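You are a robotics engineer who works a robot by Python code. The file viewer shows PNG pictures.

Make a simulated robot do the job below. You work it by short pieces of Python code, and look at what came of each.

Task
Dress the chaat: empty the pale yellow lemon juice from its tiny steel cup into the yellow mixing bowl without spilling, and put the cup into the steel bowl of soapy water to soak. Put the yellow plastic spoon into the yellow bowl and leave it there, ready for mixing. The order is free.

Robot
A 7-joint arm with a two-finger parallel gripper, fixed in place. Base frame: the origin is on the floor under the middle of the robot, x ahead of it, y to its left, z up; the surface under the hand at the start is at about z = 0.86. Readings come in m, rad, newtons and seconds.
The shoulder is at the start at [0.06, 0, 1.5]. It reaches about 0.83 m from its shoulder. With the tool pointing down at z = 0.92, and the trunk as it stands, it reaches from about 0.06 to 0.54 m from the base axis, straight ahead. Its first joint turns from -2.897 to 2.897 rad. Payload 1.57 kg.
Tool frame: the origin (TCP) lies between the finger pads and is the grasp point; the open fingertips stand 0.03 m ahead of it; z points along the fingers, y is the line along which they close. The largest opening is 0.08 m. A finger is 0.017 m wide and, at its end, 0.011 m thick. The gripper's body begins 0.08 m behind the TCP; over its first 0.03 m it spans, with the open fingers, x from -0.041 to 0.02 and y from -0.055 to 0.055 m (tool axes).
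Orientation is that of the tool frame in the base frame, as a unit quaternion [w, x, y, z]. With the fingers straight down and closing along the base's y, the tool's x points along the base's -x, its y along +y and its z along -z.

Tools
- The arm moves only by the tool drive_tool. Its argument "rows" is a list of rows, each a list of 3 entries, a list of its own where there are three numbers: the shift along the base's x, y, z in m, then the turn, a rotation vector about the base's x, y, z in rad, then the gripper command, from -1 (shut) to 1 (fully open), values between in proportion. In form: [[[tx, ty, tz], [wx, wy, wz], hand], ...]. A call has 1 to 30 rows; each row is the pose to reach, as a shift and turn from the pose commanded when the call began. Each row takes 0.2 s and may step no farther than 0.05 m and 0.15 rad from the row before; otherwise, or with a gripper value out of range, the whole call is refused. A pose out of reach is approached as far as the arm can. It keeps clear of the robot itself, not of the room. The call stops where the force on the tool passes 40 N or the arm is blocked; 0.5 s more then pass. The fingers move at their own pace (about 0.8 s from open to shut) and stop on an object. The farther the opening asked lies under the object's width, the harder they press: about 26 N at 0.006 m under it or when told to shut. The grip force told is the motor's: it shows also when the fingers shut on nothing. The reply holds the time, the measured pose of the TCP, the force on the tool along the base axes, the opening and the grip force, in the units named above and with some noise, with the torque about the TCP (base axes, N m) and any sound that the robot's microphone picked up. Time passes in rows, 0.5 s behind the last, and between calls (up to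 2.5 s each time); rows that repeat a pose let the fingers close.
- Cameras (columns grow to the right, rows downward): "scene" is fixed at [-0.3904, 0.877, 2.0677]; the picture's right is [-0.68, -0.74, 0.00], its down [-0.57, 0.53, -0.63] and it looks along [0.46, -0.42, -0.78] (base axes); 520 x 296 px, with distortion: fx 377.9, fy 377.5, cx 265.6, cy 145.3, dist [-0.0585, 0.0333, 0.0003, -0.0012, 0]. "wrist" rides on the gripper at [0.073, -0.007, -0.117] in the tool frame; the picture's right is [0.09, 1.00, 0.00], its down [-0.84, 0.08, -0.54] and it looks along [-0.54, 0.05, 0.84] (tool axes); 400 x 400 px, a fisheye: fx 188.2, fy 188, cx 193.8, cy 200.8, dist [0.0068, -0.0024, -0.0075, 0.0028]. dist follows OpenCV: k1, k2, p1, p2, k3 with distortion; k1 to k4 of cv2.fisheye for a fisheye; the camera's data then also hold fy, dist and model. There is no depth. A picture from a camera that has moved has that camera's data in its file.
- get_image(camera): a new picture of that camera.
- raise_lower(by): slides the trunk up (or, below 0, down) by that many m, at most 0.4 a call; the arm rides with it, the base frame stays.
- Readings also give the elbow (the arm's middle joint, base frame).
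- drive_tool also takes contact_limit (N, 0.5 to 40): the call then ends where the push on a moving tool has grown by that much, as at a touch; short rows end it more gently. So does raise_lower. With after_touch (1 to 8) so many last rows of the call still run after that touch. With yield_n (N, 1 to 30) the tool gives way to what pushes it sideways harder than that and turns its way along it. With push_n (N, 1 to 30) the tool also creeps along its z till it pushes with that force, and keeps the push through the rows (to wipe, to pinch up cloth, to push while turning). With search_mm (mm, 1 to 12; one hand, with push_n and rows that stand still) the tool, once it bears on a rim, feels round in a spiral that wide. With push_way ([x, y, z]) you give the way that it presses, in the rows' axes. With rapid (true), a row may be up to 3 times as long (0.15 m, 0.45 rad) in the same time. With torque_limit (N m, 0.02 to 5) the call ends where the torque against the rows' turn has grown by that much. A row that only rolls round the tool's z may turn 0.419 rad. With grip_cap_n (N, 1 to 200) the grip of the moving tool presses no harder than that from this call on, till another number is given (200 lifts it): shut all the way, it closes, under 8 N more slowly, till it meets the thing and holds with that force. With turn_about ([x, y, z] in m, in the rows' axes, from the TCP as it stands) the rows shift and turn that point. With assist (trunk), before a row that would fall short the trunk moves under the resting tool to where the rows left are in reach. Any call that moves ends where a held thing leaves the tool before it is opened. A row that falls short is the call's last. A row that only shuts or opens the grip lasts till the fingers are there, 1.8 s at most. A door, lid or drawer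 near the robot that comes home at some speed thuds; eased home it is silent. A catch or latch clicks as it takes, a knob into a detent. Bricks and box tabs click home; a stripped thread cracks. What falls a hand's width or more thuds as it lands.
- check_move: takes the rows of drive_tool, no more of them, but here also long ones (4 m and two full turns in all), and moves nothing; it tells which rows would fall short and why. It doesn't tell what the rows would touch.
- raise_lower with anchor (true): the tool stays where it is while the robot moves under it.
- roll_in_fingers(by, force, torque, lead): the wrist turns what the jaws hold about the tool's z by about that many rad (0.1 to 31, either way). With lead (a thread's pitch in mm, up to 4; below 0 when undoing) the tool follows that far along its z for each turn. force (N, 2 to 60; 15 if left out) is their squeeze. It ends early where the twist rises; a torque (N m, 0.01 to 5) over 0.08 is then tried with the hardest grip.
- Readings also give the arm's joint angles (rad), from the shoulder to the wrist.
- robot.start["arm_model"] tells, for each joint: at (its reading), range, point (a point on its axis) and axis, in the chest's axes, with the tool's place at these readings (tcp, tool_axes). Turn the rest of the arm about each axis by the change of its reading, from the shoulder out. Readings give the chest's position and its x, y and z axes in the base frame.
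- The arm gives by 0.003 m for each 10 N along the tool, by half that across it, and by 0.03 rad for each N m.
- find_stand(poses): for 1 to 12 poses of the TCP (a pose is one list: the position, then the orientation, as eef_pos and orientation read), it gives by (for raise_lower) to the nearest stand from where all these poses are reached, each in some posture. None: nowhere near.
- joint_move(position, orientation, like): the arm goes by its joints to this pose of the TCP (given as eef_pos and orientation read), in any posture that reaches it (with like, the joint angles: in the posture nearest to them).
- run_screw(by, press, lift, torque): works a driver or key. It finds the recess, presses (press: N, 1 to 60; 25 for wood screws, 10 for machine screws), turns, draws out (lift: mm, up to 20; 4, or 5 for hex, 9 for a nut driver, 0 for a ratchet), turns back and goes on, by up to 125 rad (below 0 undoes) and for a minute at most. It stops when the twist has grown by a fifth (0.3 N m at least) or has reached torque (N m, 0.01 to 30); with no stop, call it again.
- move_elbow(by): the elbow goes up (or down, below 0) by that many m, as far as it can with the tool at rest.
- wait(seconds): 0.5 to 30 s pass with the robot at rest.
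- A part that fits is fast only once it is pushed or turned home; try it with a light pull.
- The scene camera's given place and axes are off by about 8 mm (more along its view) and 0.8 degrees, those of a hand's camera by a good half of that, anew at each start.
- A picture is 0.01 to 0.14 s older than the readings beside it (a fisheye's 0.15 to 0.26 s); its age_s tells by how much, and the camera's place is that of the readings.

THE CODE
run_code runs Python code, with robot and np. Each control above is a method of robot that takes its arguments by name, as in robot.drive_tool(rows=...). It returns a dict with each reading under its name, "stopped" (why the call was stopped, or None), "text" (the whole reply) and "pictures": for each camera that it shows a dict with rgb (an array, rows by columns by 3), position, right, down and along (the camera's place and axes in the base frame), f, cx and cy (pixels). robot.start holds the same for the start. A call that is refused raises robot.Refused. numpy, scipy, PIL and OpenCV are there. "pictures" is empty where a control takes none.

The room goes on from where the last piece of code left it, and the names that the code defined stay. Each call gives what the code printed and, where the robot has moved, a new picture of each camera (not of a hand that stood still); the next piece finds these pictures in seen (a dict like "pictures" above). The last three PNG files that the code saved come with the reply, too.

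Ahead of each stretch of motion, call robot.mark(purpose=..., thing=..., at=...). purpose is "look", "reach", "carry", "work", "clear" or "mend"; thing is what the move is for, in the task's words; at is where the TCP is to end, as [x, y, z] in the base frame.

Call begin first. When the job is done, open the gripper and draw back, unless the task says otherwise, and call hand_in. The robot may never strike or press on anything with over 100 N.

Request:
begin()

```text
The code runs in /workdir/runs/start0.
time: 0.0
eef_pos: [0.4031, 0.147, 1.2525]
orientation: [0.0, 0.0, 1.0, 0.0]
contact_force: [0.4, 0.4, -0.4]
wrist_torque: [-0.01, 0.02, 0.01]
grip_width: 0.0798
gripper_force: 0.1
joint angles: [-1.401, 1.297, 1.466, 2.004, -1.363, -1.777, -0.567]
elbow: [0.1399, 0.2806, 1.4179]
trunk travel left (down, up): [-0.875, 0.115]
chest position: [-0.0001, 0.0, 1.4988]
chest axes: [[1.0, 0.0004, 0.0], [-0.0004, 1.0, 0.0], [0.0, 0.0, 1.0]]
at 0 s; pictures: scene, wrist
```

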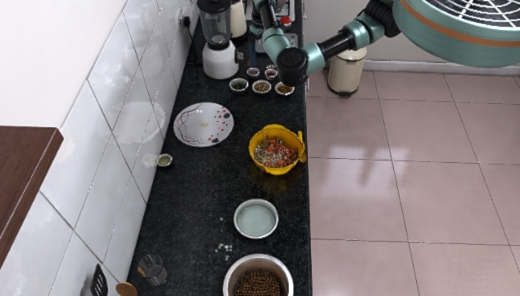

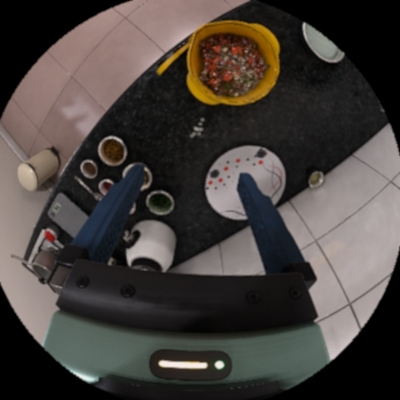

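```python
from PIL import Image
import cv2
print(robot.start.keys())
for k,v in robot.start['pictures'].items():
    print(k,{a:(b if a!='rgb' else b.shape) for a,b in v.items()})
print(robot.start['arm_model'])
def up(rgb,name,box=None,s=3):
    im=Image.fromarray(rgb)
    if box: im=im.crop(box)
    im=im.resize((int(im.width*s),int(im.height*s)),Image.BICUBIC); im.save(name)
P=robot.start['pictures']
up(P['scene']['rgb'],'a.png',(120,0,380,296),4)
up(P['wrist']['rgb'],'b.png',None,3)
```

```text
dict_keys(['stopped', 'text', 'time', 'eef_pos', 'orientation', 'contact_force', 'wrist_torque', 'grip_width', 'gripper_force', 'joint angles', 'elbow', 'trunk travel left (down, up)', 'chest position', 'chest axes', 'pictures', 'arm_model'])
scene {'position': array([-0.3904,  0.877 ,  2.0677]), 'right': array([-0.6777, -0.7353,  0.    ]), 'down': array([-0.5728,  0.528 , -0.6271]), 'along': array([ 0.4611, -0.425 , -0.779 ]), 'f': 377.9, 'cx': 265.6, 'cy': 145.3, 'fy': 377.5, 'dist': array([-0.0585,  0.0333,  0.0003, -0.0012,  0.    ]), 'model': 'radial', 'age_s': 0.092, 'rgb': (296, 520, 3)}
wrist {'position': array([0.3315, 0.1398, 1.3702]), 'right': array([-9.400e-02,  9.956e-01,  7.000e-04]), 'down': array([0.8366, 0.0786, 0.5422]), 'along': array([ 0.5397,  0.0516, -0.8403]), 'f': 188.2, 'cx': 193.8, 'cy': 200.8, 'fy': 188.0, 'dist': array([ 0.0068, -0.0024, -0.0075,  0.0028]), 'model': 'fisheye', 'age_s': 0.216, 'rgb': (400, 400, 3)}
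{'at': [-1.40063, 1.29748, 1.4659, 2.00346, -1.3624, -1.77744, -0.56793], 'range': [[-2.86234, 2.86234], [-1.15192, 2.16421], [-2.56563, 2.56563], [0.03491, 2.56563], [-2.86234, 2.86234], [-2.00713, 2.00713], [-3.00197, 3.00197]], 'point': [[0.06, 0.0, 0.09], [0.06, 0.0, 0.0], [0.0747, 0.0854, -0.0243], [0.1387, 0.2804, -0.0779], [0.2349, 0.2543, -0.0644], [0.4034, 0.1471, -0.0226], [0.4034, 0.1471, -0.0926]], 'axis': [[0.0, 0.0, -1.0], [0.9856, -0.1693, 0.0], [0.1631, 0.949, -0.27], [0.0578, -0.2823, -0.9576], [0.8258, -0.5254, 0.2047], [-0.5369, -0.8437, 0.0003], [-0.0005, 0.0, -1.0]], 'slides': [False, False, False, False, False, False, False], 'tcp': [0.4033, 0.1471, -0.2476], 'tool_axes': [[-1.0, -0.0011, 0.0005], [-0.0011, 1.0, 0.0], [-0.0005, 0.0, -1.0]]}
at 0 s; pictures: a.png, b.png
```

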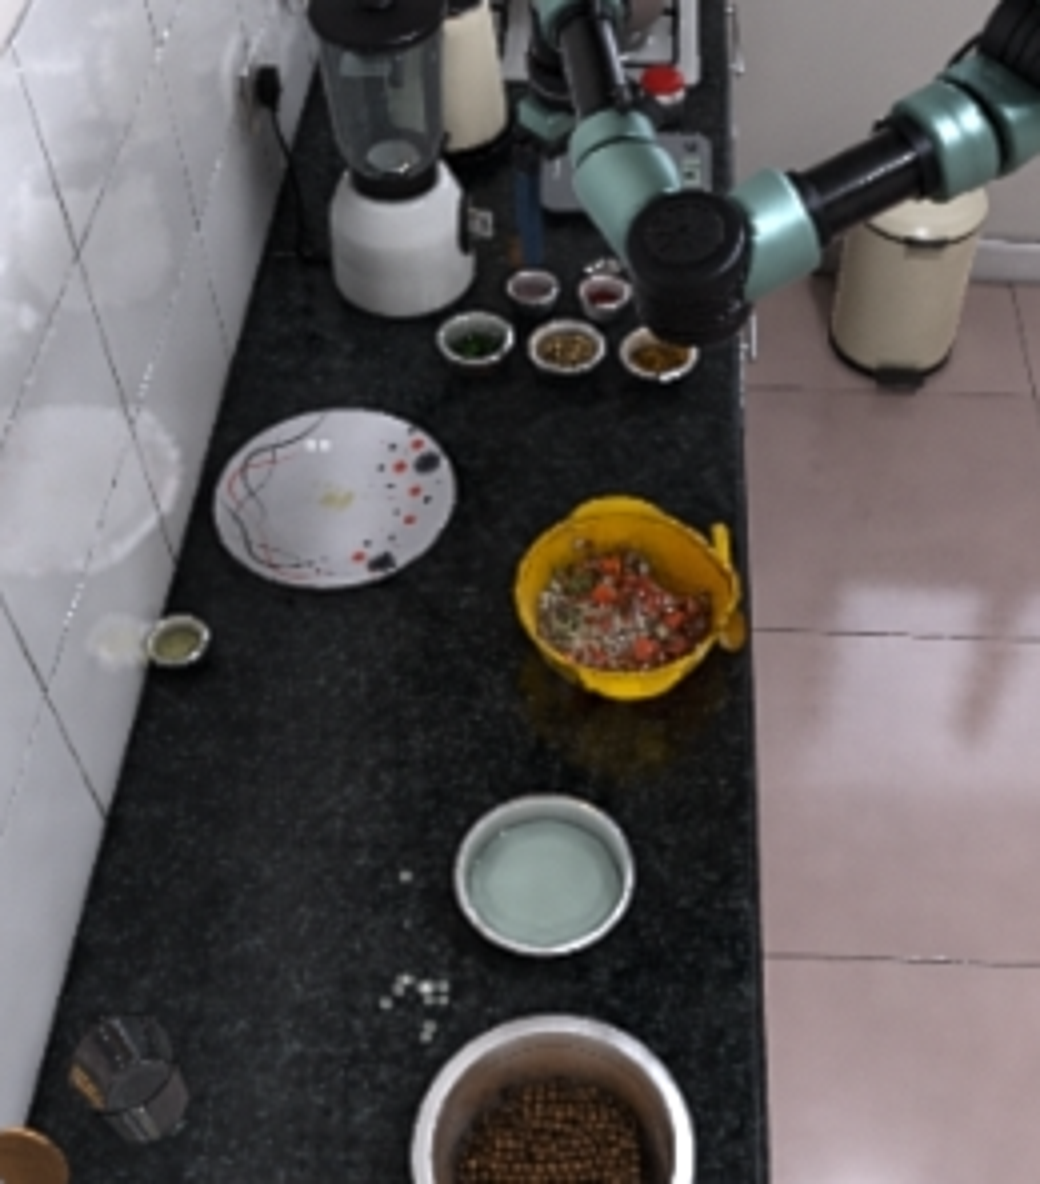

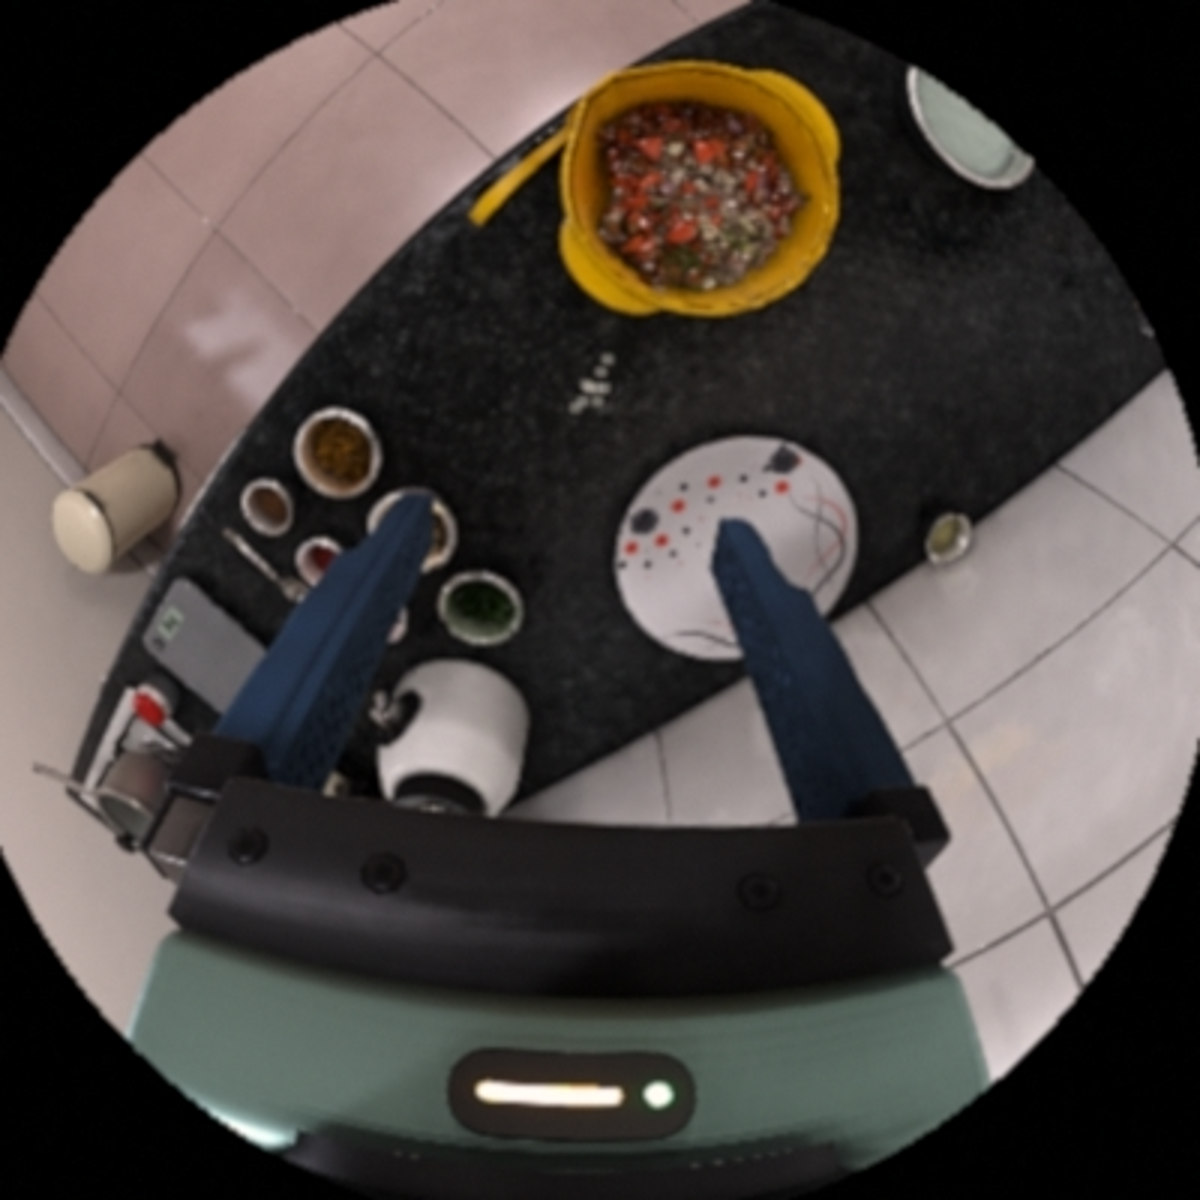

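```python
from scipy.spatial.transform import Rotation as Rot
from scipy.optimize import least_squares
def Kof(c): return np.array([[c['f'],0,c['cx']],[0,c['fy'],c['cy']],[0,0,1.]])
def Rof(c): return np.array([c['right'],c['down'],c['along']]).T
def ray(c,u,v):
    if c['model']=='fisheye':
        x=(u-c['cx'])/c['f']; y=(v-c['cy'])/c['fy']; td=np.hypot(x,y); t=td; k=c['dist']
        for i in range(20): t=td/(1+k[0]*t**2+k[1]*t**4+k[2]*t**6+k[3]*t**8)
        d=np.array([np.sin(t)*x/td,np.sin(t)*y/td,np.cos(t)])
    else:
        p=cv2.undistortPoints(np.array([[[u,v]]],float),Kof(c),np.array(c['dist']))[0,0]
        d=np.array([p[0],p[1],1])
    d=Rof(c)@d
    return d/np.linalg.norm(d)
def proj(c,P):
    P=np.atleast_2d(P); q=(P-c['position'])@Rof(c)
    k=c['dist']
    if c['model']=='fisheye':
        r=np.hypot(q[:,0],q[:,1]); t=np.arctan2(r,q[:,2]); td=t*(1+k[0]*t**2+k[1]*t**4+k[2]*t**6+k[3]*t**8)
        return np.c_[c['cx']+c['f']*td*q[:,0]/r,c['cy']+c['fy']*td*q[:,1]/r]
    return cv2.projectPoints(q,np.zeros(3),np.zeros(3),Kof(c),np.array(k))[0][:,0]
def onz(c,u,v,z):
    d=ray(c,u,v); return c['position']+d*(z-c['position'][2])/d[2]
def tri(*obs):
    A=np.zeros((3,3));b=np.zeros(3);L=[]
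    for c,u,v in obs:
        d=ray(c,u,v);M=np.eye(3)-np.outer(d,d);A+=M;b+=M@c['position'];L.append((M,c['position']))
    p=np.linalg.solve(A,b); return p,[round(float(np.linalg.norm(M@(p-o))),4) for M,o in L]
np.set_printoptions(precision=4,suppress=True)
def avg(cam,n=6):
    ims=[]
    for i in range(n):
        r=robot.get_image(camera=cam); c=r['pictures'][cam]; ims.append(c['rgb'].astype(float))
    c=dict(c); c['rgb']=np.clip(np.mean(ims,0),0,255).astype(np.uint8); return c
S0=avg('scene',8);W0=avg('wrist',8)
def s_(x,y): return (S0,120+(x+.5)/4-.5,(y+.5)/4-.5)
def w_(x,y): return (W0,(x+.5)/3-.5,(y+.5)/3-.5)
for n,a,b in [('cup',(178,640),(949,537)),('spoon end',(718,525),(476,219)),('plate dot',(427,462),(644,521)),('plate dot2',(382,562),(784,459)),('green',(475,337),(481,607)),('ybowl',(627,595),(700,187)),('sev',(659,352),(337,452))]:
    print(n,*tri(s_(*a),w_(*b)))
print('edge',[onz(*s_(x,y),.86) for x,y in [(742,400),(750,700),(765,1100)]])
print('edge w',[onz(*w_(x,y),.86) for x,y in [(250,430),(400,255),(640,55)]])
print('wall',[onz(*s_(x,y),.86) for x,y in [(260,270),(165,610),(105,820),(30,1120)]])
print('wall w',[onz(*w_(x,y),.86) for x,y in [(520,805),(660,728),(868,600),(1058,463),(1160,375)]])
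def gam(rgb,g=0.65): return (255*(rgb/255.)**g).astype(np.uint8)
up(gam(S0['rgb']),'a.png',(235,110,325,190),12)
up(gam(W0['rgb']),'b.png',(140,0,300,120),7)
up(gam(S0['rgb']),'c.png',(135,135,195,185),14)
```

```text
cup [0.5244 0.5706 0.8804] [0.004, 0.004]
spoon end [0.2854 0.05   0.8547] [0.0074, 0.0074]
plate dot [0.5636 0.2261 0.8557] [0.0053, 0.0053]
plate dot2 [0.4779 0.3534 0.8634] [0.0058, 0.0058]
green [0.6755 0.0635 0.8657] [0.0046, 0.0046]
ybowl [0.2478 0.2245 0.9161] [0.0054, 0.0054]
sev [ 0.502  -0.0732  0.879 ] [0.0072, 0.0072]
edge [array([ 0.399 , -0.0955,  0.86  ]), array([0.1085, 0.1988, 0.86  ]), array([-0.1701,  0.4746,  0.86  ])]
edge w [array([ 0.4803, -0.1878,  0.86  ]), array([ 0.3139, -0.0212,  0.86  ]), array([0.111 , 0.1677, 0.86  ])]
wall [array([0.9618, 0.1756, 0.86  ]), array([0.5862, 0.5546, 0.86  ]), array([0.4162, 0.7294, 0.86  ]), array([0.2177, 0.9223, 0.86  ])]
wall w [array([1.0234, 0.1123, 0.86  ]), array([0.8401, 0.2886, 0.86  ]), array([0.6232, 0.5037, 0.86  ]), array([0.4043, 0.7241, 0.86  ]), array([0.231 , 0.8953, 0.86  ])]
at 0 s; pictures: a.png, b.png, c.png
```

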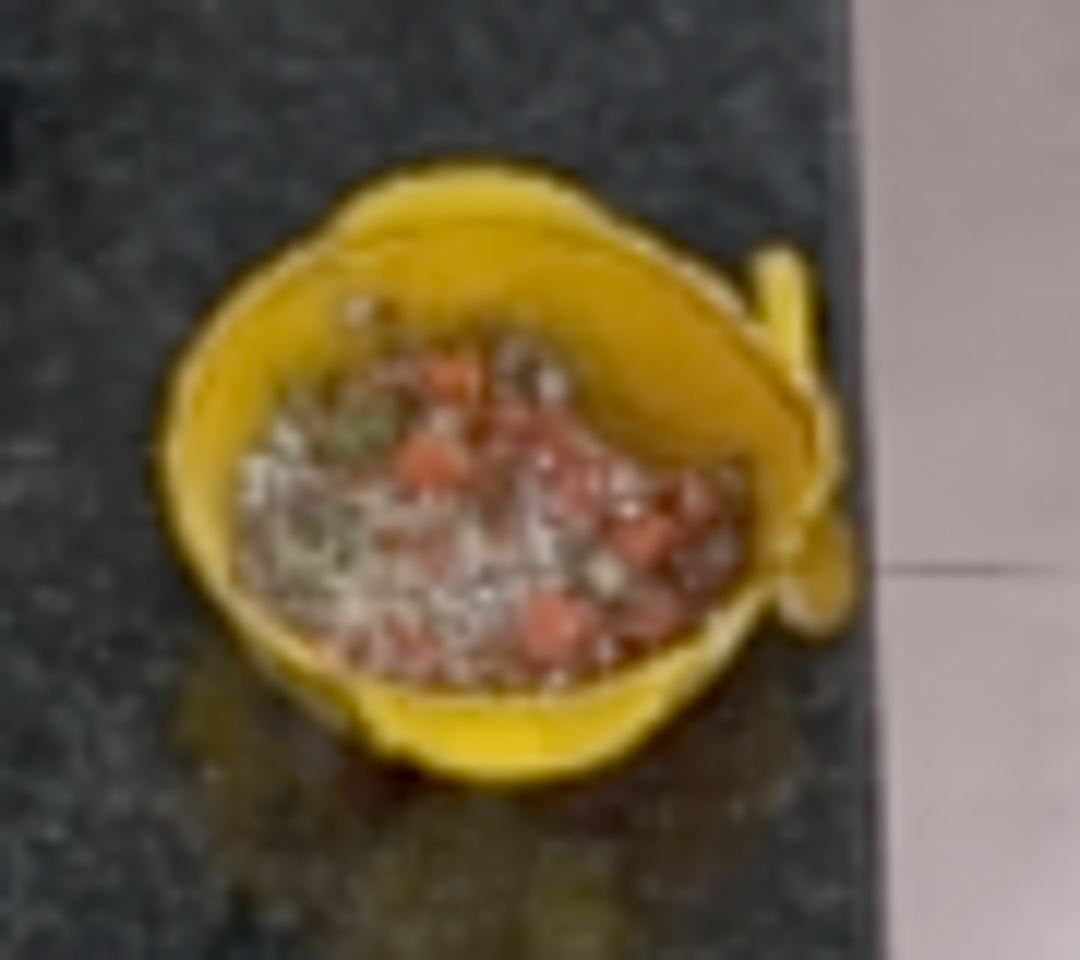

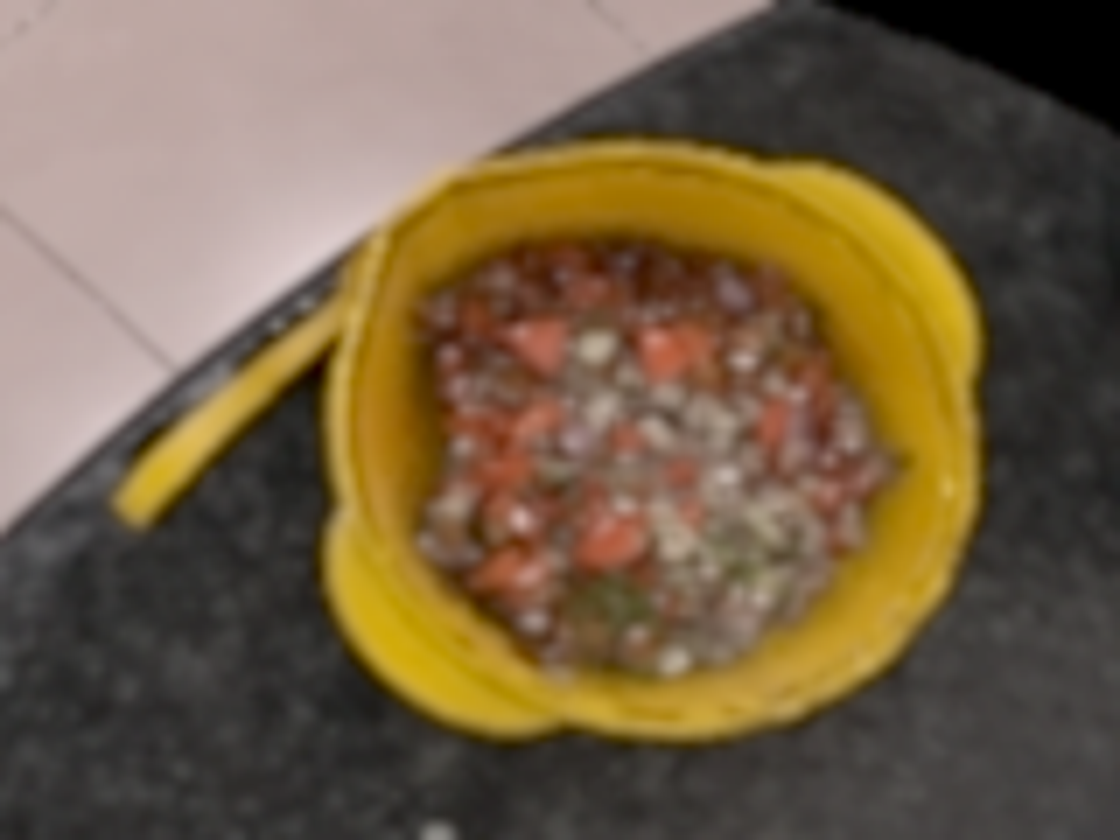

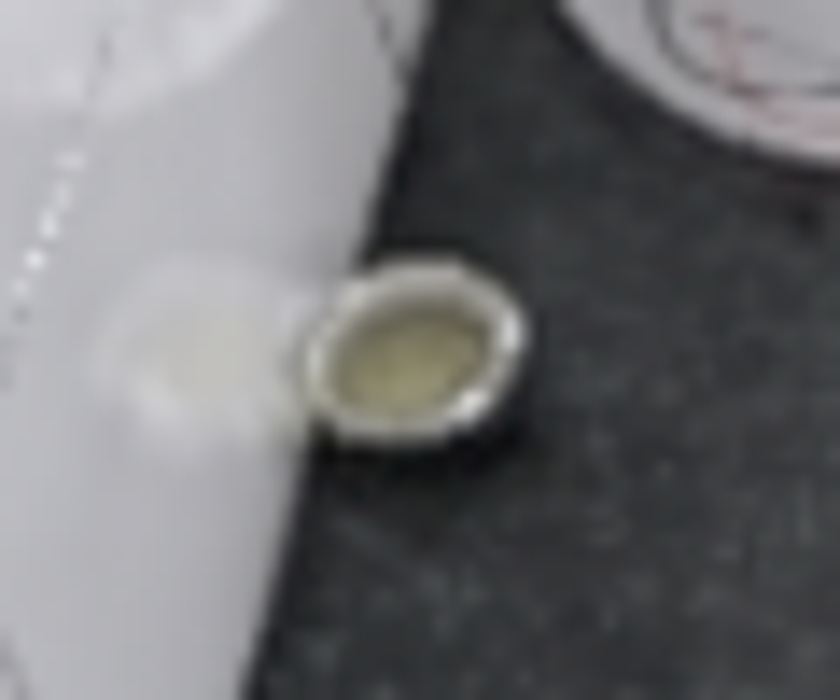

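```python
N=np.array([1,1,0])/2**.5; T=np.array([-1,1,0])/2**.5; Z=np.array([0,0,1.])
def nt(p): return np.array([p@N,p@T,p[2]])
def xy(n,t,z): return n*N+t*T+z*Z
def px(c,box,s,pts): return [(c,box[0]+(x+.5)/s-.5,box[1]+(y+.5)/s-.5) for x,y in pts]
def fitcircle(obs,x0,fixz=None):
    def f(x):
        z=x[2] if fixz is None else fixz
        return [np.hypot(*(onz(c,u,v,z)[:2]-x[:2]))-x[3] for c,u,v in obs]+([] if fixz is None else [x[2]-fixz])
    r=least_squares(f,x0); return r.x,np.std(r.fun)
ob=px(S0,(235,110),12,[(165,450),(200,350),(270,275),(470,208),(680,250),(790,350),(838,450),(800,560),(720,650),(520,722),(290,665),(200,570)])+px(W0,(140,0),7,[(328,400),(375,245),(470,165),(640,140),(760,165),(980,440),(950,590),(860,690),(680,740),(570,725)])
x,e=fitcircle(ob,[.25,.22,.93,.1]);print('ybowl',x,nt(x[:3]),e)
ob=px(S0,(135,135),14,[(303,370),(330,305),(420,260),(500,280),(528,335),(495,405),(410,442),(335,430)])
for z in (.88,.89):
    x,e=fitcircle(ob,[.52,.57,.88,.03],z);print('cup',x,nt(x[:3]),e)
ob=[s_(*p) for p in [(455,875),(480,820),(545,795),(610,820),(635,875),(608,932),(545,956),(480,932)]]+[w_(*p) for p in [(908,85),(920,125),(955,168),(995,188),(1025,180)]]
x,e=fitcircle(ob,[.12,.47,.9,.07]);print('soak',x,nt(x[:3]),e)
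for p in px(S0,(235,110),12,[(780,250),(790,350),(820,570),(820,635)]): print('spoon s',nt(onz(*p,.865)))
for p in px(W0,(140,0),7,[(125,515),(240,400),(330,325)]): print('spoon w',nt(onz(*p,.865)))
print('wall w',[nt(onz(*w_(x,y),.86)) for x,y in [(520,805),(660,728),(868,600),(1058,463),(1160,375)]])
print('wall s',[nt(onz(*s_(x,y),.86)) for x,y in [(260,270),(165,610),(105,820),(30,1120)]])
AM=robot.start['arm_model']; q0=np.array(AM['at']); RNG=np.array(AM['range'])
PT=np.array(AM['point']);AX=np.array(AM['axis']);AX/=np.linalg.norm(AX,axis=1)[:,None]
def fk(q,cz):
    R=np.eye(3);p=np.zeros(3);pts=[];axs=[]
    for i in range(7):
        a=R@AX[i];o=R@PT[i]+p;pts.append(o+[0,0,cz]);axs.append(a)
        Q=Rot.from_rotvec(a*(q[i]-q0[i])).as_matrix();R=Q@R;p=Q@(p-o)+o
    return R@np.array(AM['tcp'])+p+[0,0,cz],R@np.array(AM['tool_axes']).T,np.array(pts),np.array(axs)
def ik(q,cz,p,R,it=30):
    q=q.copy()
    for k in range(it):
        pp,RR,pts,axs=fk(q,cz)
        e=np.r_[p-pp,Rot.from_matrix(R@RR.T).as_rotvec()]
        if np.linalg.norm(e)<2e-4: break
        J=np.r_[np.cross(axs,pp-pts).T,axs.T]
        d=J.T@np.linalg.solve(J@J.T+1e-4*np.eye(6),e)
        q=np.clip(q+d*min(1,.2/np.abs(d).max()),RNG[:,0],RNG[:,1])
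    return q,np.linalg.norm(e)
R0=np.diag([-1,1,-1.])
def ori(yaw,tilt):
    # yaw from the start; tilt>0: fingers lean away from the camera side
    return Rot.from_euler('z',yaw,degrees=True).as_matrix()@Rot.from_euler('y',-tilt,degrees=True).as_matrix()@R0
print(ori(45,45))
up(gam(S0['rgb']),'a.png',(220,0,520,120),4)
up(gam(W0['rgb']),'b.png',(295,160,340,200),20)
```

```text
ybowl [0.2457 0.2277 0.9286 0.1069] [ 0.3347 -0.0127  0.9286] 0.005320820977659879
cup [0.5295 0.5707 0.88   0.0318] [0.778  0.0291 0.88  ] 0.000460288928937541
cup [0.5217 0.5733 0.89   0.0316] [0.7743 0.0364 0.89  ] 0.00045641346435098065
soak [0.0841 0.4788 0.9    0.076 ] [0.398  0.2791 0.9   ] 0.004739464232423808
spoon s [ 0.2435 -0.158   0.865 ]
spoon s [ 0.2408 -0.1122  0.865 ]
spoon s [ 0.2325 -0.0171  0.865 ]
spoon s [0.233  0.0097 0.865 ]
spoon w [ 0.2312 -0.1695  0.865 ]
spoon w [ 0.2253 -0.1099  0.865 ]
spoon w [ 0.2233 -0.0667  0.865 ]
wall w [array([ 0.8031, -0.6442,  0.86  ]), array([ 0.7981, -0.39  ,  0.86  ]), array([ 0.7968, -0.0845,  0.86  ]), array([0.7979, 0.2262, 0.86  ]), array([0.7964, 0.4697, 0.86  ])]
wall s [array([ 0.8042, -0.5559,  0.86  ]), array([ 0.8067, -0.0224,  0.86  ]), array([0.8101, 0.2215, 0.86  ]), array([0.8061, 0.4982, 0.86  ])]
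[[-0.5    -0.7071  0.5   ]
 [-0.5     0.7071  0.5   ]
 [-0.7071  0.     -0.7071]]
at 0 s; pictures: a.png, b.png
```

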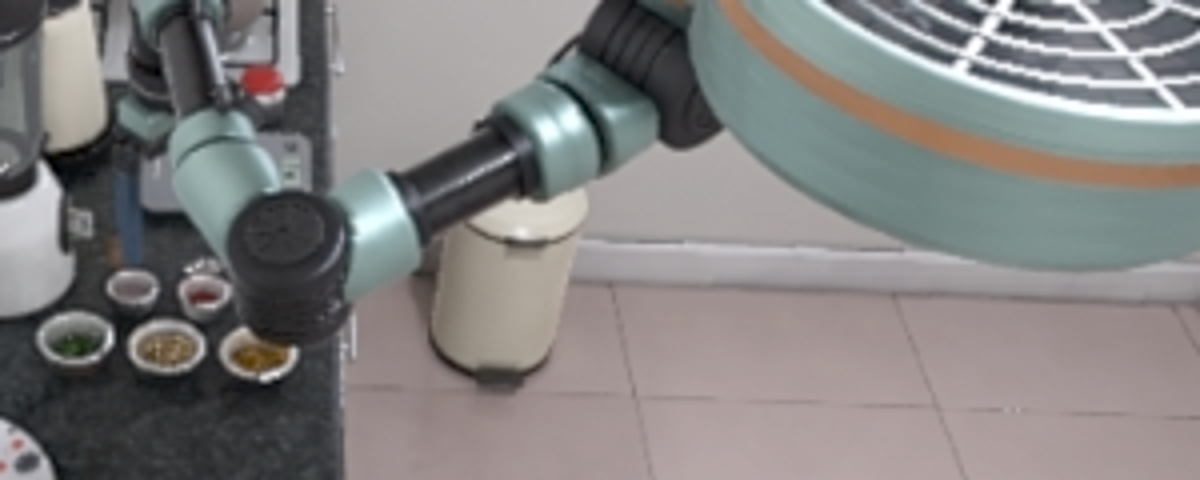

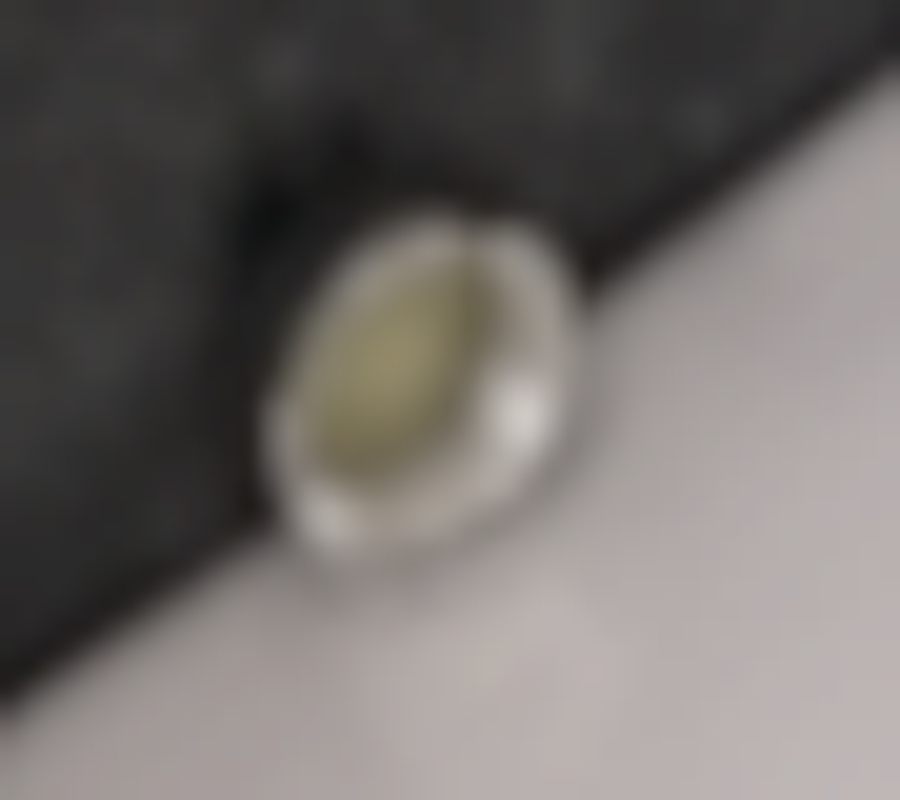

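```python
def sim(q,wps,verbose=True):
    # wps: (name,p,yaw,tilt,cz)
    prev=wps[0];out=[];mm=9;worst=0;ez=9
    for w in wps[1:]:
        for s in np.linspace(0,1,21)[1:]:
            p=prev[1]+(w[1]-prev[1])*s;y,t,cz=[prev[i]+(w[i]-prev[i])*s for i in (2,3,4)]
            q,e=ik(q,cz,p,ori(y,t));worst=max(worst,e)
            mm=min(mm,np.min(np.minimum(q-RNG[:,0],RNG[:,1]-q)));ez=min(ez,fk(q,cz)[2][3][2])
        if verbose: print('  %-8s'%w[0],np.round(q,2),'elbow',np.round(nt(fk(q,cz)[2][3]),2),'err %.3f margin %.2f ez %.2f'%(worst,mm,ez))
        prev=w;mm=9;worst=0;ez=9
    return q
p0=np.array(robot.start['eef_pos'])
for cz in (1.25,1.2):
  for py in (-45,135,90,0):
    print('cam below, pour yaw',py,cz)
    sim(q0,[('s',p0,0,0,1.4988),('down',p0-[0,0,.1],0,0,cz),('pre',xy(.66,.03,.98),45,50,cz),('grasp',xy(.755,.03,.895),45,50,cz),('lift',xy(.68,.03,1.0),45,50,cz),('bowl',xy(.335,-.01,1.0),py,50,cz),('pour',xy(.335,-.01,1.0),py,-55,cz),('soak',xy(.4,.28,.98),py,0,cz),('in',xy(.4,.28,.92),py,0,cz),('sp',xy(.235,-.14,1.0),py,0,cz),('sp',xy(.235,-.14,.89),py,0,cz)])
```

```text
[-1.6   1.7   1.73  2.57 -1.5  -1.37 -0.22] elbow [0.27 0.15 1.29] err 0.044 margin 0.00 ez 1.25
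  sp       [-1.52  1.52  2.15  2.47 -1.07 -1.27 -0.26] elbow [0.28 0.14 1.22] err 0.040 margin 0.00 ez 1.22
cam below, pour yaw 135 1.25
  down     [-1.31  1.54  1.14  1.92 -1.69 -1.99 -0.63] elbow [0.32 0.08 1.25] err 0.000 margin 0.02 ez 1.25
  pre      [-1.74  0.99  1.36  1.56 -0.53 -0.98 -0.6 ] elbow [0.21 0.15 1.09] err 0.000 margin 0.05 ez 1.09
  grasp    [-1.28  1.08  1.29  0.7  -0.75 -0.52 -0.38] elbow [0.29 0.06 1.12] err 0.000 margin 0.67 ez 1.09
  lift     [-1.68  1.06  1.33  1.49 -0.59 -0.98 -0.59] elbow [0.23 0.15 1.11] err 0.000 margin 0.73 ez 1.11
  bowl     [ 0.66  0.38 -1.14  2.14  1.46 -2.01 -1.03] elbow [ 0.09 -0.16  0.98] err 0.099 margin 0.00 ez 0.96
  pour     [-0.55  1.72 -2.07  1.96  1.63 -2.01  0.13] elbow [ 0.34 -0.09  1.28] err 0.000 margin 0.00 ez 0.98
  soak     [-0.78  1.53 -1.67  1.48  1.54 -1.47 -0.09] elbow [ 0.34 -0.01  1.24] err 0.000 margin 0.02 ez 1.24
  in       [-0.8   1.44 -1.75  1.43  1.46 -1.38 -0.11] elbow [ 0.34 -0.01  1.21] err 0.000 margin 0.54 ez 1.21
  sp       [ 0.95  1.79 -1.75  2.57  1.53 -1.29 -0.72] elbow [ 0.02 -0.34  1.31] err 0.044 margin 0.00 ez 1.21
  sp       [ 0.85  1.58 -2.17  2.47  1.08 -1.2  -0.64] elbow [ 0.05 -0.34  1.24] err 0.040 margin 0.00 ez 1.24
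cam below, pour yaw 90 1.25
  down     [-1.31  1.54  1.14  1.92 -1.69 -1.99 -0.63] elbow [0.32 0.08 1.25] err 0.000 margin 0.02 ez 1.25
  pre      [-1.74  0.99  1.36  1.56 -0.53 -0.98 -0.6 ] elbow [0.21 0.15 1.09] err 0.000 margin 0.05 ez 1.09
  grasp    [-1.28  1.08  1.29  0.7  -0.75 -0.52 -0.38] elbow [0.29 0.06 1.12] err 0.000 margin 0.67 ez 1.09
  lift     [-1.68  1.06  1.33  1.49 -0.59 -0.98 -0.59] elbow [0.23 0.15 1.11] err 0.000 margin 0.73 ez 1.11
  bowl     [-2.67  0.31  2.45  2.57  0.76 -2.01 -0.93] elbow [0.04 0.03 0.96] err 0.029 margin 0.00 ez 0.96
  pour     [-2.86 -1.15  1.49  1.6   1.78 -2.01  0.63] elbow [ 0.2  -0.27  1.13] err 0.902 margin 0.00 ez 0.95
  soak     [-2.86 -1.15  1.64  2.06  1.26 -1.77  1.09] elbow [ 0.2  -0.27  1.13] err 0.982 margin 0.00 ez 1.13
  in       [-2.86 -1.03  1.57  2.    1.07 -1.79  0.99] elbow [ 0.19 -0.25  1.09] err 0.981 margin 0.00 ez 1.09
  sp       [-2.13 -1.11  1.57  2.57  1.32 -1.96 -0.03] elbow [ 0.01 -0.31  1.12] err 0.884 margin 0.00 ez 1.08
  sp       [-1.98 -1.07  1.11  2.47  0.91 -1.71 -0.18] elbow [-0.03 -0.29  1.09] err 0.038 margin 0.00 ez 1.09
cam below, pour yaw 0 1.25
  down     [-1.31  1.54  1.14  1.92 -1.69 -1.99 -0.63] elbow [0.32 0.08 1.25] err 0.000 margin 0.02 ez 1.25
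  pre      [-1.74  0.99  1.36  1.56 -0.53 -0.98 -0.6 ] elbow [0.21 0.15 1.09] err 0.000 margin 0.05 ez 1.09
  grasp    [-1.28  1.08  1.29  0.7  -0.75 -0.52 -0.38] elbow [0.29 0.06 1.12] err 0.000 margin 0.67 ez 1.09
  lift     [-1.68  1.06  1.33  1.49 -0.59 -0.98 -0.59] elbow [0.23 0.15 1.11] err 0.000 margin 0.73 ez 1.11
  bowl     [-2.86  1.24  1.93  2.48 -1.46 -0.81  0.48] elbow [-0.07  0.22  1.14] err 0.004 margin 0.00 ez 1.08
  pour     [-1.3   1.67  2.05  1.65 -1.92 -2.01 -0.3 ] elbow [0.32 0.08 1.27] err 0.000 margin 0.00 ez 1.16
  soak     [-2.24  1.66  1.81  1.48 -1.68 -1.35  0.78] elbow [0.11 0.25 1.27] err 0.000 margin 0.03 ez 1.27
  in       [-2.21  1.56  1.89  1.43 -1.6  -1.26  0.78] elbow [0.11 0.25 1.24] err 0.000 margin 0.51 ez 1.24
  sp       [-1.61  1.64  1.71  2.57 -1.49 -1.44 -1.  ] elbow [0.27 0.16 1.27] err 0.044 margin 0.00 ez 1.24
  sp       [-1.55  1.47  2.13  2.47 -1.06 -1.32 -1.01] elbow [0.27 0.15 1.2 ] err 0.040 margin 0.00 ez 1.20
cam below, pour yaw -45 1.2
  down     [-1.29  1.67  1.09  1.83 -1.81 -2.01 -0.62] elbow [0.31 0.08 1.24] err 0.000 margin 0.00 ez 1.24
  pre      [-1.74  1.1   1.34  1.62 -0.62 -1.06 -0.63] elbow [0.22 0.16 1.07] err 0.000 margin 0.03 ez 1.07
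  grasp    [-1.36  1.13  1.31  0.88 -0.73 -0.66 -0.45] elbow [0.29 0.08 1.08] err 0.000 margin 0.85 ez 1.07
  lift     [-1.68  1.16  1.3   1.53 -0.68 -1.05 -0.61] elbow [0.24 0.16 1.09] err 0.000 margin 0.90 ez 1.08
  bowl     [-2.43  1.08  1.45  2.06 -1.99 -1.54  1.13] elbow [0.05 0.23 1.06] err 0.000 margin 0.43 ez 1.06
  pour     [-1.26  1.88  2.    2.16 -1.63 -2.01 -0.03] elbow [0.31 0.07 1.28] err 0.000 margin 0.00 ez 1.08
  soak     [-2.25  1.74  1.74  1.49 -1.75 -1.42  1.57] elbow [0.1  0.25 1.24] err 0.000 margin 0.04 ez 1.24
  in       [-2.24  1.64  1.82  1.48 -1.67 -1.33  1.56] elbow [0.11 0.25 1.21] err 0.000 margin 0.43 ez 1.21
  sp       [-1.64  1.89  1.54  2.57 -1.77 -1.31 -0.16] elbow [0.25 0.15 1.3 ] err 0.048 margin 0.00 ez 1.22
  sp       [-1.5   1.72  2.02  2.55 -1.27 -1.2  -0.29] elbow [0.29 0.13 1.23] err 0.048 margin 0.00 ez 1.23
cam below, pour yaw 135 1.2
  down     [-1.29  1.67  1.09  1.83 -1.81 -2.01 -0.62] elbow [0.31 0.08 1.24] err 0.000 margin 0.00 ez 1.24
  pre      [-1.74  1.1   1.34  1.62 -0.62 -1.06 -0.63] elbow [0.22 0.16 1.07] err 0.000 margin 0.03 ez 1.07
  grasp    [-1.36  1.13  1.31  0.88 -0.73 -0.66 -0.45] elbow [0.29 0.08 1.08] err 0.000 margin 0.85 ez 1.07
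  lift     [-1.68  1.16  1.3   1.53 -0.68 -1.05 -0.61] elbow [0.24 0.16 1.09] err 0.000 margin 0.90 ez 1.08
  bowl     [-1.33  1.9   1.95  2.19 -1.63 -1.95 -3.  ] elbow [0.3  0.08 1.29] err 0.134 margin 0.00 ez 1.04
  pour     [-2.46  1.3   1.63  2.02 -2.22 -1.33 -1.82] elbow [0.04 0.25 1.12] err 0.090 margin 0.00 ez 1.12
  soak     [-2.26  1.7   1.69  1.49 -1.71 -1.46 -1.58] elbow [0.1  0.25 1.23] err 0.000 margin 0.41 ez 1.13
  in       [-2.24  1.6   1.78  1.48 -1.62 -1.37 -1.58] elbow [0.11 0.25 1.2 ] err 0.000 margin 0.47 ez 1.20
  sp       [-1.64  2.16  1.63  2.57 -1.9  -0.97 -3.  ] elbow [0.23 0.13 1.37] err 0.184 margin 0.00 ez 1.21
  sp       [-1.82  0.85  1.82  2.55 -0.95 -2.01 -3.  ] elbow [0.18 0.13 1.  ] err 0.385 margin 0.00 ez 1.00
cam below, pour yaw 90 1.2
  down     [-1.29  1.67  1.09  1.83 -1.81 -2.01 -0.62] elbow [0.31 0.08 1.24] err 0.000 margin 0.00 ez 1.24
  pre      [-1.74  1.1   1.34  1.62 -0.62 -1.06 -0.63] elbow [0.22 0.16 1.07] err 0.000 margin 0.03 ez 1.07
  grasp    [-1.36  1.13  1.31  0.88 -0.73 -0.66 -0.45] elbow [0.29 0.08 1.08] err 0.000 margin 0.85 ez 1.07
  lift     [-1.68  1.16  1.3   1.53 -0.68 -1.05 -0.61] elbow [0.24 0.16 1.09] err 0.000 margin 0.90 ez 1.08
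  bowl     [-1.56  1.79  1.92  2.57 -0.97 -2.01 -2.66] elbow [0.27 0.14 1.25] err 0.106 margin 0.00 ez 1.02
  pour     [-1.97  1.34  1.56  1.61 -2.27 -1.87 -1.37] elbow [0.18 0.22 1.13] err 0.103 margin 0.00 ez 1.13
  soak     [-2.26  1.55  1.53  1.49 -1.54 -1.61 -0.8 ] elbow [0.1  0.25 1.19] err 0.000 margin 0.10 ez 1.14
  in       [-2.26  1.46  1.61  1.48 -1.46 -1.52 -0.79] elbow [0.1  0.25 1.16] err 0.000 margin 0.40 ez 1.16
  sp       [-1.62  1.54  1.44  2.57 -1.67 -1.66 -2.56] elbow [0.27 0.16 1.2 ] err 0.047 margin 0.00 ez 1.17
  sp       [-1.63  1.41  1.92  2.55 -1.19 -1.52 -2.53] elbow [0.26 0.16 1.14] err 0.047 margin 0.00 ez 1.14
cam below, pour yaw 0 1.2
  down     [-1.29  1.67  1.09  1.83 -1.81 -2.01 -0.62] elbow [0.31 0.08 1.24] err 0.000 margin 0.00 ez 1.24
  pre      [-1.74  1.1   1.34  1.62 -0.62 -1.06 -0.63] elbow [0.22 0.16 1.07] err 0.000 margin 0.03 ez 1.07
  grasp    [-1.36  1.13  1.31  0.88 -0.73 -0.66 -0.45] elbow [0.29 0.08 1.08] err 0.000 margin 0.85 ez 1.07
  lift     [-1.68  1.16  1.3   1.53 -0.68 -1.05 -0.61] elbow [0.24 0.16 1.09] err 0.000 margin 0.90 ez 1.08
  bowl     [-2.86  1.12  1.69  2.54 -1.52 -1.05  0.39] elbow [-0.06  0.21  1.07] err 0.002 margin 0.00 ez 1.06
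  pour     [-1.31  1.83  2.04  1.71 -2.05 -2.01 -0.27] elbow [0.31 0.08 1.26] err 0.000 margin 0.00 ez 1.08
  soak     [-2.25  1.77  1.77  1.49 -1.78 -1.39  0.79] elbow [0.1  0.25 1.25] err 0.000 margin 0.03 ez 1.25
  in       [-2.23  1.67  1.85  1.48 -1.7  -1.3   0.78] elbow [0.11 0.25 1.22] err 0.000 margin 0.40 ez 1.22
  sp       [-1.65  1.95  1.55  2.57 -1.79 -1.25 -0.93] elbow [0.25 0.15 1.31] err 0.048 margin 0.00 ez 1.23
  sp       [-1.48  1.77  2.04  2.55 -1.28 -1.15 -1.09] elbow [0.29 0.13 1.25] err 0.048 margin 0.00 ez 1.25
at 0 s; pictures: none, as the robot has not moved
```

```python
for cz in (1.24,1.32,1.40):
  for py in (-45,-20):
    print('pour yaw',py,cz)
    sim(q0,[('s',p0,0,0,1.4988),('hi',xy(.66,.03,1.23),45,50,1.4988),('pre',xy(.66,.03,.97),45,50,1.24),('grasp',xy(.755,.03,.895),45,50,1.24),('lift',xy(.72,.03,.92),45,50,1.24),('tr',xy(.72,.03,.92+cz-1.24),45,50,cz),('bowl',xy(.35,.04,.99),py,50,cz),('pour',xy(.35,-.01,1.0),py,-55,cz),('soak',xy(.4,.28,.98),-45,0,cz),('in',xy(.4,.28,.92),-45,0,cz),('up',xy(.4,.28,1.0),-45,0,cz),('sp',xy(.235,-.14,1.0),-45,0,cz),('sp',xy(.235,-.14,.89),-45,0,cz)])
def quat(R):
    x,y,z,w=Rot.from_matrix(R).as_quat(); return [w,x,y,z]
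def Rq(q): return Rot.from_quat([q[1],q[2],q[3],q[0]]).as_matrix()
print(robot.find_stand(poses=[list(xy(.76,.03,.89))+quat(ori(45,50))])['text'])
```

```text
pour yaw -45 1.24
  hi       [-1.75  1.03  1.4   1.57 -0.55 -0.96 -0.63] elbow [0.21 0.15 1.35] err 0.000 margin 0.26 ez 1.35
  pre      [-1.75  1.03  1.4   1.56 -0.54 -0.96 -0.63] elbow [0.21 0.15 1.09] err 0.000 margin 1.00 ez 1.09
  grasp    [-1.31  1.1   1.33  0.75 -0.76 -0.54 -0.42] elbow [0.29 0.07 1.11] err 0.000 margin 0.71 ez 1.09
  lift     [-1.51  1.05  1.37  1.13 -0.6  -0.72 -0.56] elbow [0.26 0.11 1.1 ] err 0.000 margin 0.74 ez 1.10
  tr       [-1.51  1.05  1.37  1.13 -0.6  -0.72 -0.56] elbow [0.26 0.11 1.1 ] err 0.000 margin 1.09 ez 1.10
  bowl     [-2.44  1.17  1.59  1.83 -2.03 -1.5   1.4 ] elbow [0.05 0.23 1.12] err 0.000 margin 0.42 ez 1.09
  pour     [-1.24  1.75  2.07  2.06 -1.51 -2.01 -0.01] elbow [0.32 0.06 1.28] err 0.000 margin 0.00 ez 1.13
  soak     [-2.24  1.7   1.82  1.49 -1.72 -1.34  1.57] elbow [0.11 0.25 1.27] err 0.000 margin 0.05 ez 1.27
  in       [-2.21  1.6   1.9   1.44 -1.64 -1.25  1.57] elbow [0.11 0.25 1.24] err 0.000 margin 0.47 ez 1.24
  up       [-2.24  1.73  1.79  1.49 -1.75 -1.37  1.57] elbow [0.11 0.25 1.28] err 0.000 margin 0.44 ez 1.24
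  sp       [-1.59  1.83  1.72  2.57 -1.58 -1.27 -0.21] elbow [0.27 0.15 1.31] err 0.050 margin 0.00 ez 1.29
  sp       [-1.48  1.62  2.15  2.49 -1.12 -1.19 -0.3 ] elbow [0.29 0.13 1.24] err 0.045 margin 0.00 ez 1.24
pour yaw -20 1.24
  hi       [-1.75  1.03  1.4   1.57 -0.55 -0.96 -0.63] elbow [0.21 0.15 1.35] err 0.000 margin 0.26 ez 1.35
  pre      [-1.75  1.03  1.4   1.56 -0.54 -0.96 -0.63] elbow [0.21 0.15 1.09] err 0.000 margin 1.00 ez 1.09
  grasp    [-1.31  1.1   1.33  0.75 -0.76 -0.54 -0.42] elbow [0.29 0.07 1.11] err 0.000 margin 0.71 ez 1.09
  lift     [-1.51  1.05  1.37  1.13 -0.6  -0.72 -0.56] elbow [0.26 0.11 1.1 ] err 0.000 margin 0.74 ez 1.10
  tr       [-1.51  1.05  1.37  1.13 -0.6  -0.72 -0.56] elbow [0.26 0.11 1.1 ] err 0.000 margin 1.09 ez 1.10
  bowl     [-2.7   1.19  1.71  2.1  -1.91 -1.15  1.07] elbow [-0.02  0.23  1.12] err 0.000 margin 0.16 ez 1.09
  pour     [-1.24  1.74  2.07  1.79 -1.77 -2.   -0.13] elbow [0.32 0.06 1.28] err 0.000 margin 0.01 ez 1.14
  soak     [-2.23  1.71  1.83  1.49 -1.73 -1.33  1.57] elbow [0.11 0.25 1.27] err 0.000 margin 0.05 ez 1.27
  in       [-2.21  1.6   1.91  1.44 -1.65 -1.24  1.57] elbow [0.12 0.25 1.24] err 0.000 margin 0.46 ez 1.24
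  up       [-2.24  1.74  1.8   1.49 -1.76 -1.36  1.57] elbow [0.11 0.25 1.28] err 0.000 margin 0.43 ez 1.24
  sp       [-1.59  1.85  1.72  2.57 -1.58 -1.26 -0.21] elbow [0.26 0.15 1.32] err 0.050 margin 0.00 ez 1.29
  sp       [-1.47  1.63  2.16  2.49 -1.12 -1.18 -0.31] elbow [0.29 0.13 1.24] err 0.045 margin 0.00 ez 1.24
pour yaw -45 1.32
  hi       [-1.75  1.03  1.4   1.57 -0.55 -0.96 -0.63] elbow [0.21 0.15 1.35] err 0.000 margin 0.26 ez 1.35
  pre      [-1.75  1.03  1.4   1.56 -0.54 -0.96 -0.63] elbow [0.21 0.15 1.09] err 0.000 margin 1.00 ez 1.09
  grasp    [-1.31  1.1   1.33  0.75 -0.76 -0.54 -0.42] elbow [0.29 0.07 1.11] err 0.000 margin 0.71 ez 1.09
  lift     [-1.51  1.05  1.37  1.13 -0.6  -0.72 -0.56] elbow [0.26 0.11 1.1 ] err 0.000 margin 0.74 ez 1.10
  tr       [-1.51  1.05  1.37  1.13 -0.6  -0.72 -0.56] elbow [0.26 0.11 1.18] err 0.000 margin 1.09 ez 1.10
  bowl     [-2.43  1.1   1.75  1.71 -1.95 -1.41  1.56] elbow [0.05 0.22 1.18] err 0.000 margin 0.43 ez 1.17
  pour     [-1.22  1.51  2.16  1.92 -1.29 -2.01 -0.01] elbow [0.32 0.06 1.29] err 0.000 margin 0.00 ez 1.19
  soak     [-2.18  1.59  1.97  1.42 -1.66 -1.18  1.58] elbow [0.12 0.25 1.32] err 0.000 margin 0.05 ez 1.29
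  in       [-2.14  1.48  2.03  1.31 -1.6  -1.1   1.6 ] elbow [0.13 0.24 1.28] err 0.000 margin 0.53 ez 1.28
  up       [-2.2   1.63  1.94  1.44 -1.68 -1.21  1.57] elbow [0.12 0.25 1.33] err 0.000 margin 0.53 ez 1.28
  sp       [-1.59  1.49  1.98  2.54 -1.18 -1.41 -0.21] elbow [0.27 0.15 1.28] err 0.000 margin 0.02 ez 1.28
  sp       [-1.55  1.31  2.3   2.31 -0.86 -1.26 -0.18] elbow [0.26 0.14 1.22] err 0.000 margin 0.03 ez 1.22
pour yaw -20 1.32
  hi       [-1.75  1.03  1.4   1.57 -0.55 -0.96 -0.63] elbow [0.21 0.15 1.35] err 0.000 margin 0.26 ez 1.35
  pre      [-1.75  1.03  1.4   1.56 -0.54 -0.96 -0.63] elbow [0.21 0.15 1.09] err 0.000 margin 1.00 ez 1.09
  grasp    [-1.31  1.1   1.33  0.75 -0.76 -0.54 -0.42] elbow [0.29 0.07 1.11] err 0.000 margin 0.71 ez 1.09
  lift     [-1.51  1.05  1.37  1.13 -0.6  -0.72 -0.56] elbow [0.26 0.11 1.1 ] err 0.000 margin 0.74 ez 1.10
  tr       [-1.51  1.05  1.37  1.13 -0.6  -0.72 -0.56] elbow [0.26 0.11 1.18] err 0.000 margin 1.09 ez 1.10
  bowl     [-2.69  1.15  1.92  1.97 -1.87 -1.03  1.25] elbow [-0.02  0.22  1.19] err 0.000 margin 0.17 ez 1.16
  pour     [-1.21  1.52  2.13  1.65 -1.59 -1.97 -0.13] elbow [0.33 0.06 1.29] err 0.000 margin 0.04 ez 1.20
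  soak     [-2.18  1.6   1.98  1.42 -1.67 -1.17  1.58] elbow [0.12 0.25 1.32] err 0.000 margin 0.08 ez 1.30
  in       [-2.14  1.49  2.04  1.31 -1.61 -1.09  1.6 ] elbow [0.13 0.24 1.28] err 0.000 margin 0.52 ez 1.28
  up       [-2.19  1.64  1.95  1.44 -1.7  -1.2   1.57] elbow [0.12 0.25 1.33] err 0.000 margin 0.52 ez 1.28
  sp       [-1.59  1.51  1.99  2.54 -1.19 -1.39 -0.22] elbow [0.27 0.15 1.29] err 0.000 margin 0.02 ez 1.29
  sp       [-1.54  1.33  2.3   2.31 -0.87 -1.25 -0.19] elbow [0.27 0.14 1.23] err 0.000 margin 0.03 ez 1.23
pour yaw -45 1.4
  hi       [-1.75  1.03  1.4   1.57 -0.55 -0.96 -0.63] elbow [0.21 0.15 1.35] err 0.000 margin 0.26 ez 1.35
  pre      [-1.75  1.03  1.4   1.56 -0.54 -0.96 -0.63] elbow [0.21 0.15 1.09] err 0.000 margin 1.00 ez 1.09
  grasp    [-1.31  1.1   1.33  0.75 -0.76 -0.54 -0.42] elbow [0.29 0.07 1.11] err 0.000 margin 0.71 ez 1.09
  lift     [-1.51  1.05  1.37  1.13 -0.6  -0.72 -0.56] elbow [0.26 0.11 1.1 ] err 0.000 margin 0.74 ez 1.10
  tr       [-1.51  1.05  1.37  1.13 -0.6  -0.72 -0.56] elbow [0.26 0.11 1.26] err 0.000 margin 1.09 ez 1.10
  bowl     [-2.38  1.    1.86  1.5  -1.9  -1.34  1.74] elbow [0.06 0.21 1.23] err 0.000 margin 0.48 ez 1.23
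  pour     [-1.23  1.26  2.19  1.72 -1.04 -2.01  0.07] elbow [0.31 0.06 1.29] err 0.000 margin 0.00 ez 1.24
  soak     [-2.12  1.44  2.05  1.27 -1.58 -1.08  1.61] elbow [0.14 0.24 1.35] err 0.000 margin 0.05 ez 1.30
  in       [-2.06  1.3   2.08  1.09 -1.55 -1.    1.68] elbow [0.15 0.22 1.31] err 0.000 margin 0.49 ez 1.31
  up       [-2.14  1.48  2.03  1.31 -1.6  -1.11  1.6 ] elbow [0.13 0.24 1.36] err 0.000 margin 0.49 ez 1.31
  sp       [-1.71  1.18  2.18  2.38 -0.87 -1.49 -0.05] elbow [0.23 0.16 1.27] err 0.000 margin 0.18 ez 1.27
  sp       [-1.68  1.04  2.38  2.07 -0.67 -1.26  0.01] elbow [0.21 0.14 1.23] err 0.000 margin 0.18 ez 1.23
pour yaw -20 1.4
  hi       [-1.75  1.03  1.4   1.57 -0.55 -0.96 -0.63] elbow [0.21 0.15 1.35] err 0.000 margin 0.26 ez 1.35
  pre      [-1.75  1.03  1.4   1.56 -0.54 -0.96 -0.63] elbow [0.21 0.15 1.09] err 0.000 margin 1.00 ez 1.09
  grasp    [-1.31  1.1   1.33  0.75 -0.76 -0.54 -0.42] elbow [0.29 0.07 1.11] err 0.000 margin 0.71 ez 1.09
  lift     [-1.51  1.05  1.37  1.13 -0.6  -0.72 -0.56] elbow [0.26 0.11 1.1 ] err 0.000 margin 0.74 ez 1.10
  tr       [-1.51  1.05  1.37  1.13 -0.6  -0.72 -0.56] elbow [0.26 0.11 1.26] err 0.000 margin 1.09 ez 1.10
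  bowl     [-2.65  1.06  2.05  1.77 -1.87 -0.94  1.44] elbow [-0.    0.21  1.24] err 0.000 margin 0.22 ez 1.24
  pour     [-1.17  1.3   2.16  1.45 -1.4  -1.93 -0.07] elbow [0.32 0.04 1.3 ] err 0.000 margin 0.08 ez 1.26
  soak     [-2.11  1.47  2.09  1.27 -1.63 -1.05  1.61] elbow [0.14 0.24 1.35] err 0.000 margin 0.12 ez 1.31
  in       [-2.04  1.33  2.12  1.09 -1.6  -0.97  1.68] elbow [0.16 0.22 1.31] err 0.000 margin 0.44 ez 1.31
  up       [-2.13  1.51  2.07  1.31 -1.64 -1.07  1.6 ] elbow [0.14 0.24 1.37] err 0.000 margin 0.44 ez 1.32
  sp       [-1.67  1.23  2.19  2.38 -0.89 -1.44 -0.09] elbow [0.24 0.16 1.28] err 0.000 margin 0.18 ez 1.28
  sp       [-1.64  1.08  2.39  2.07 -0.69 -1.23 -0.03] elbow [0.23 0.13 1.24] err 0.000 margin 0.17 ez 1.24
by: -0.4
at 0 s; pictures: scene, wrist
```

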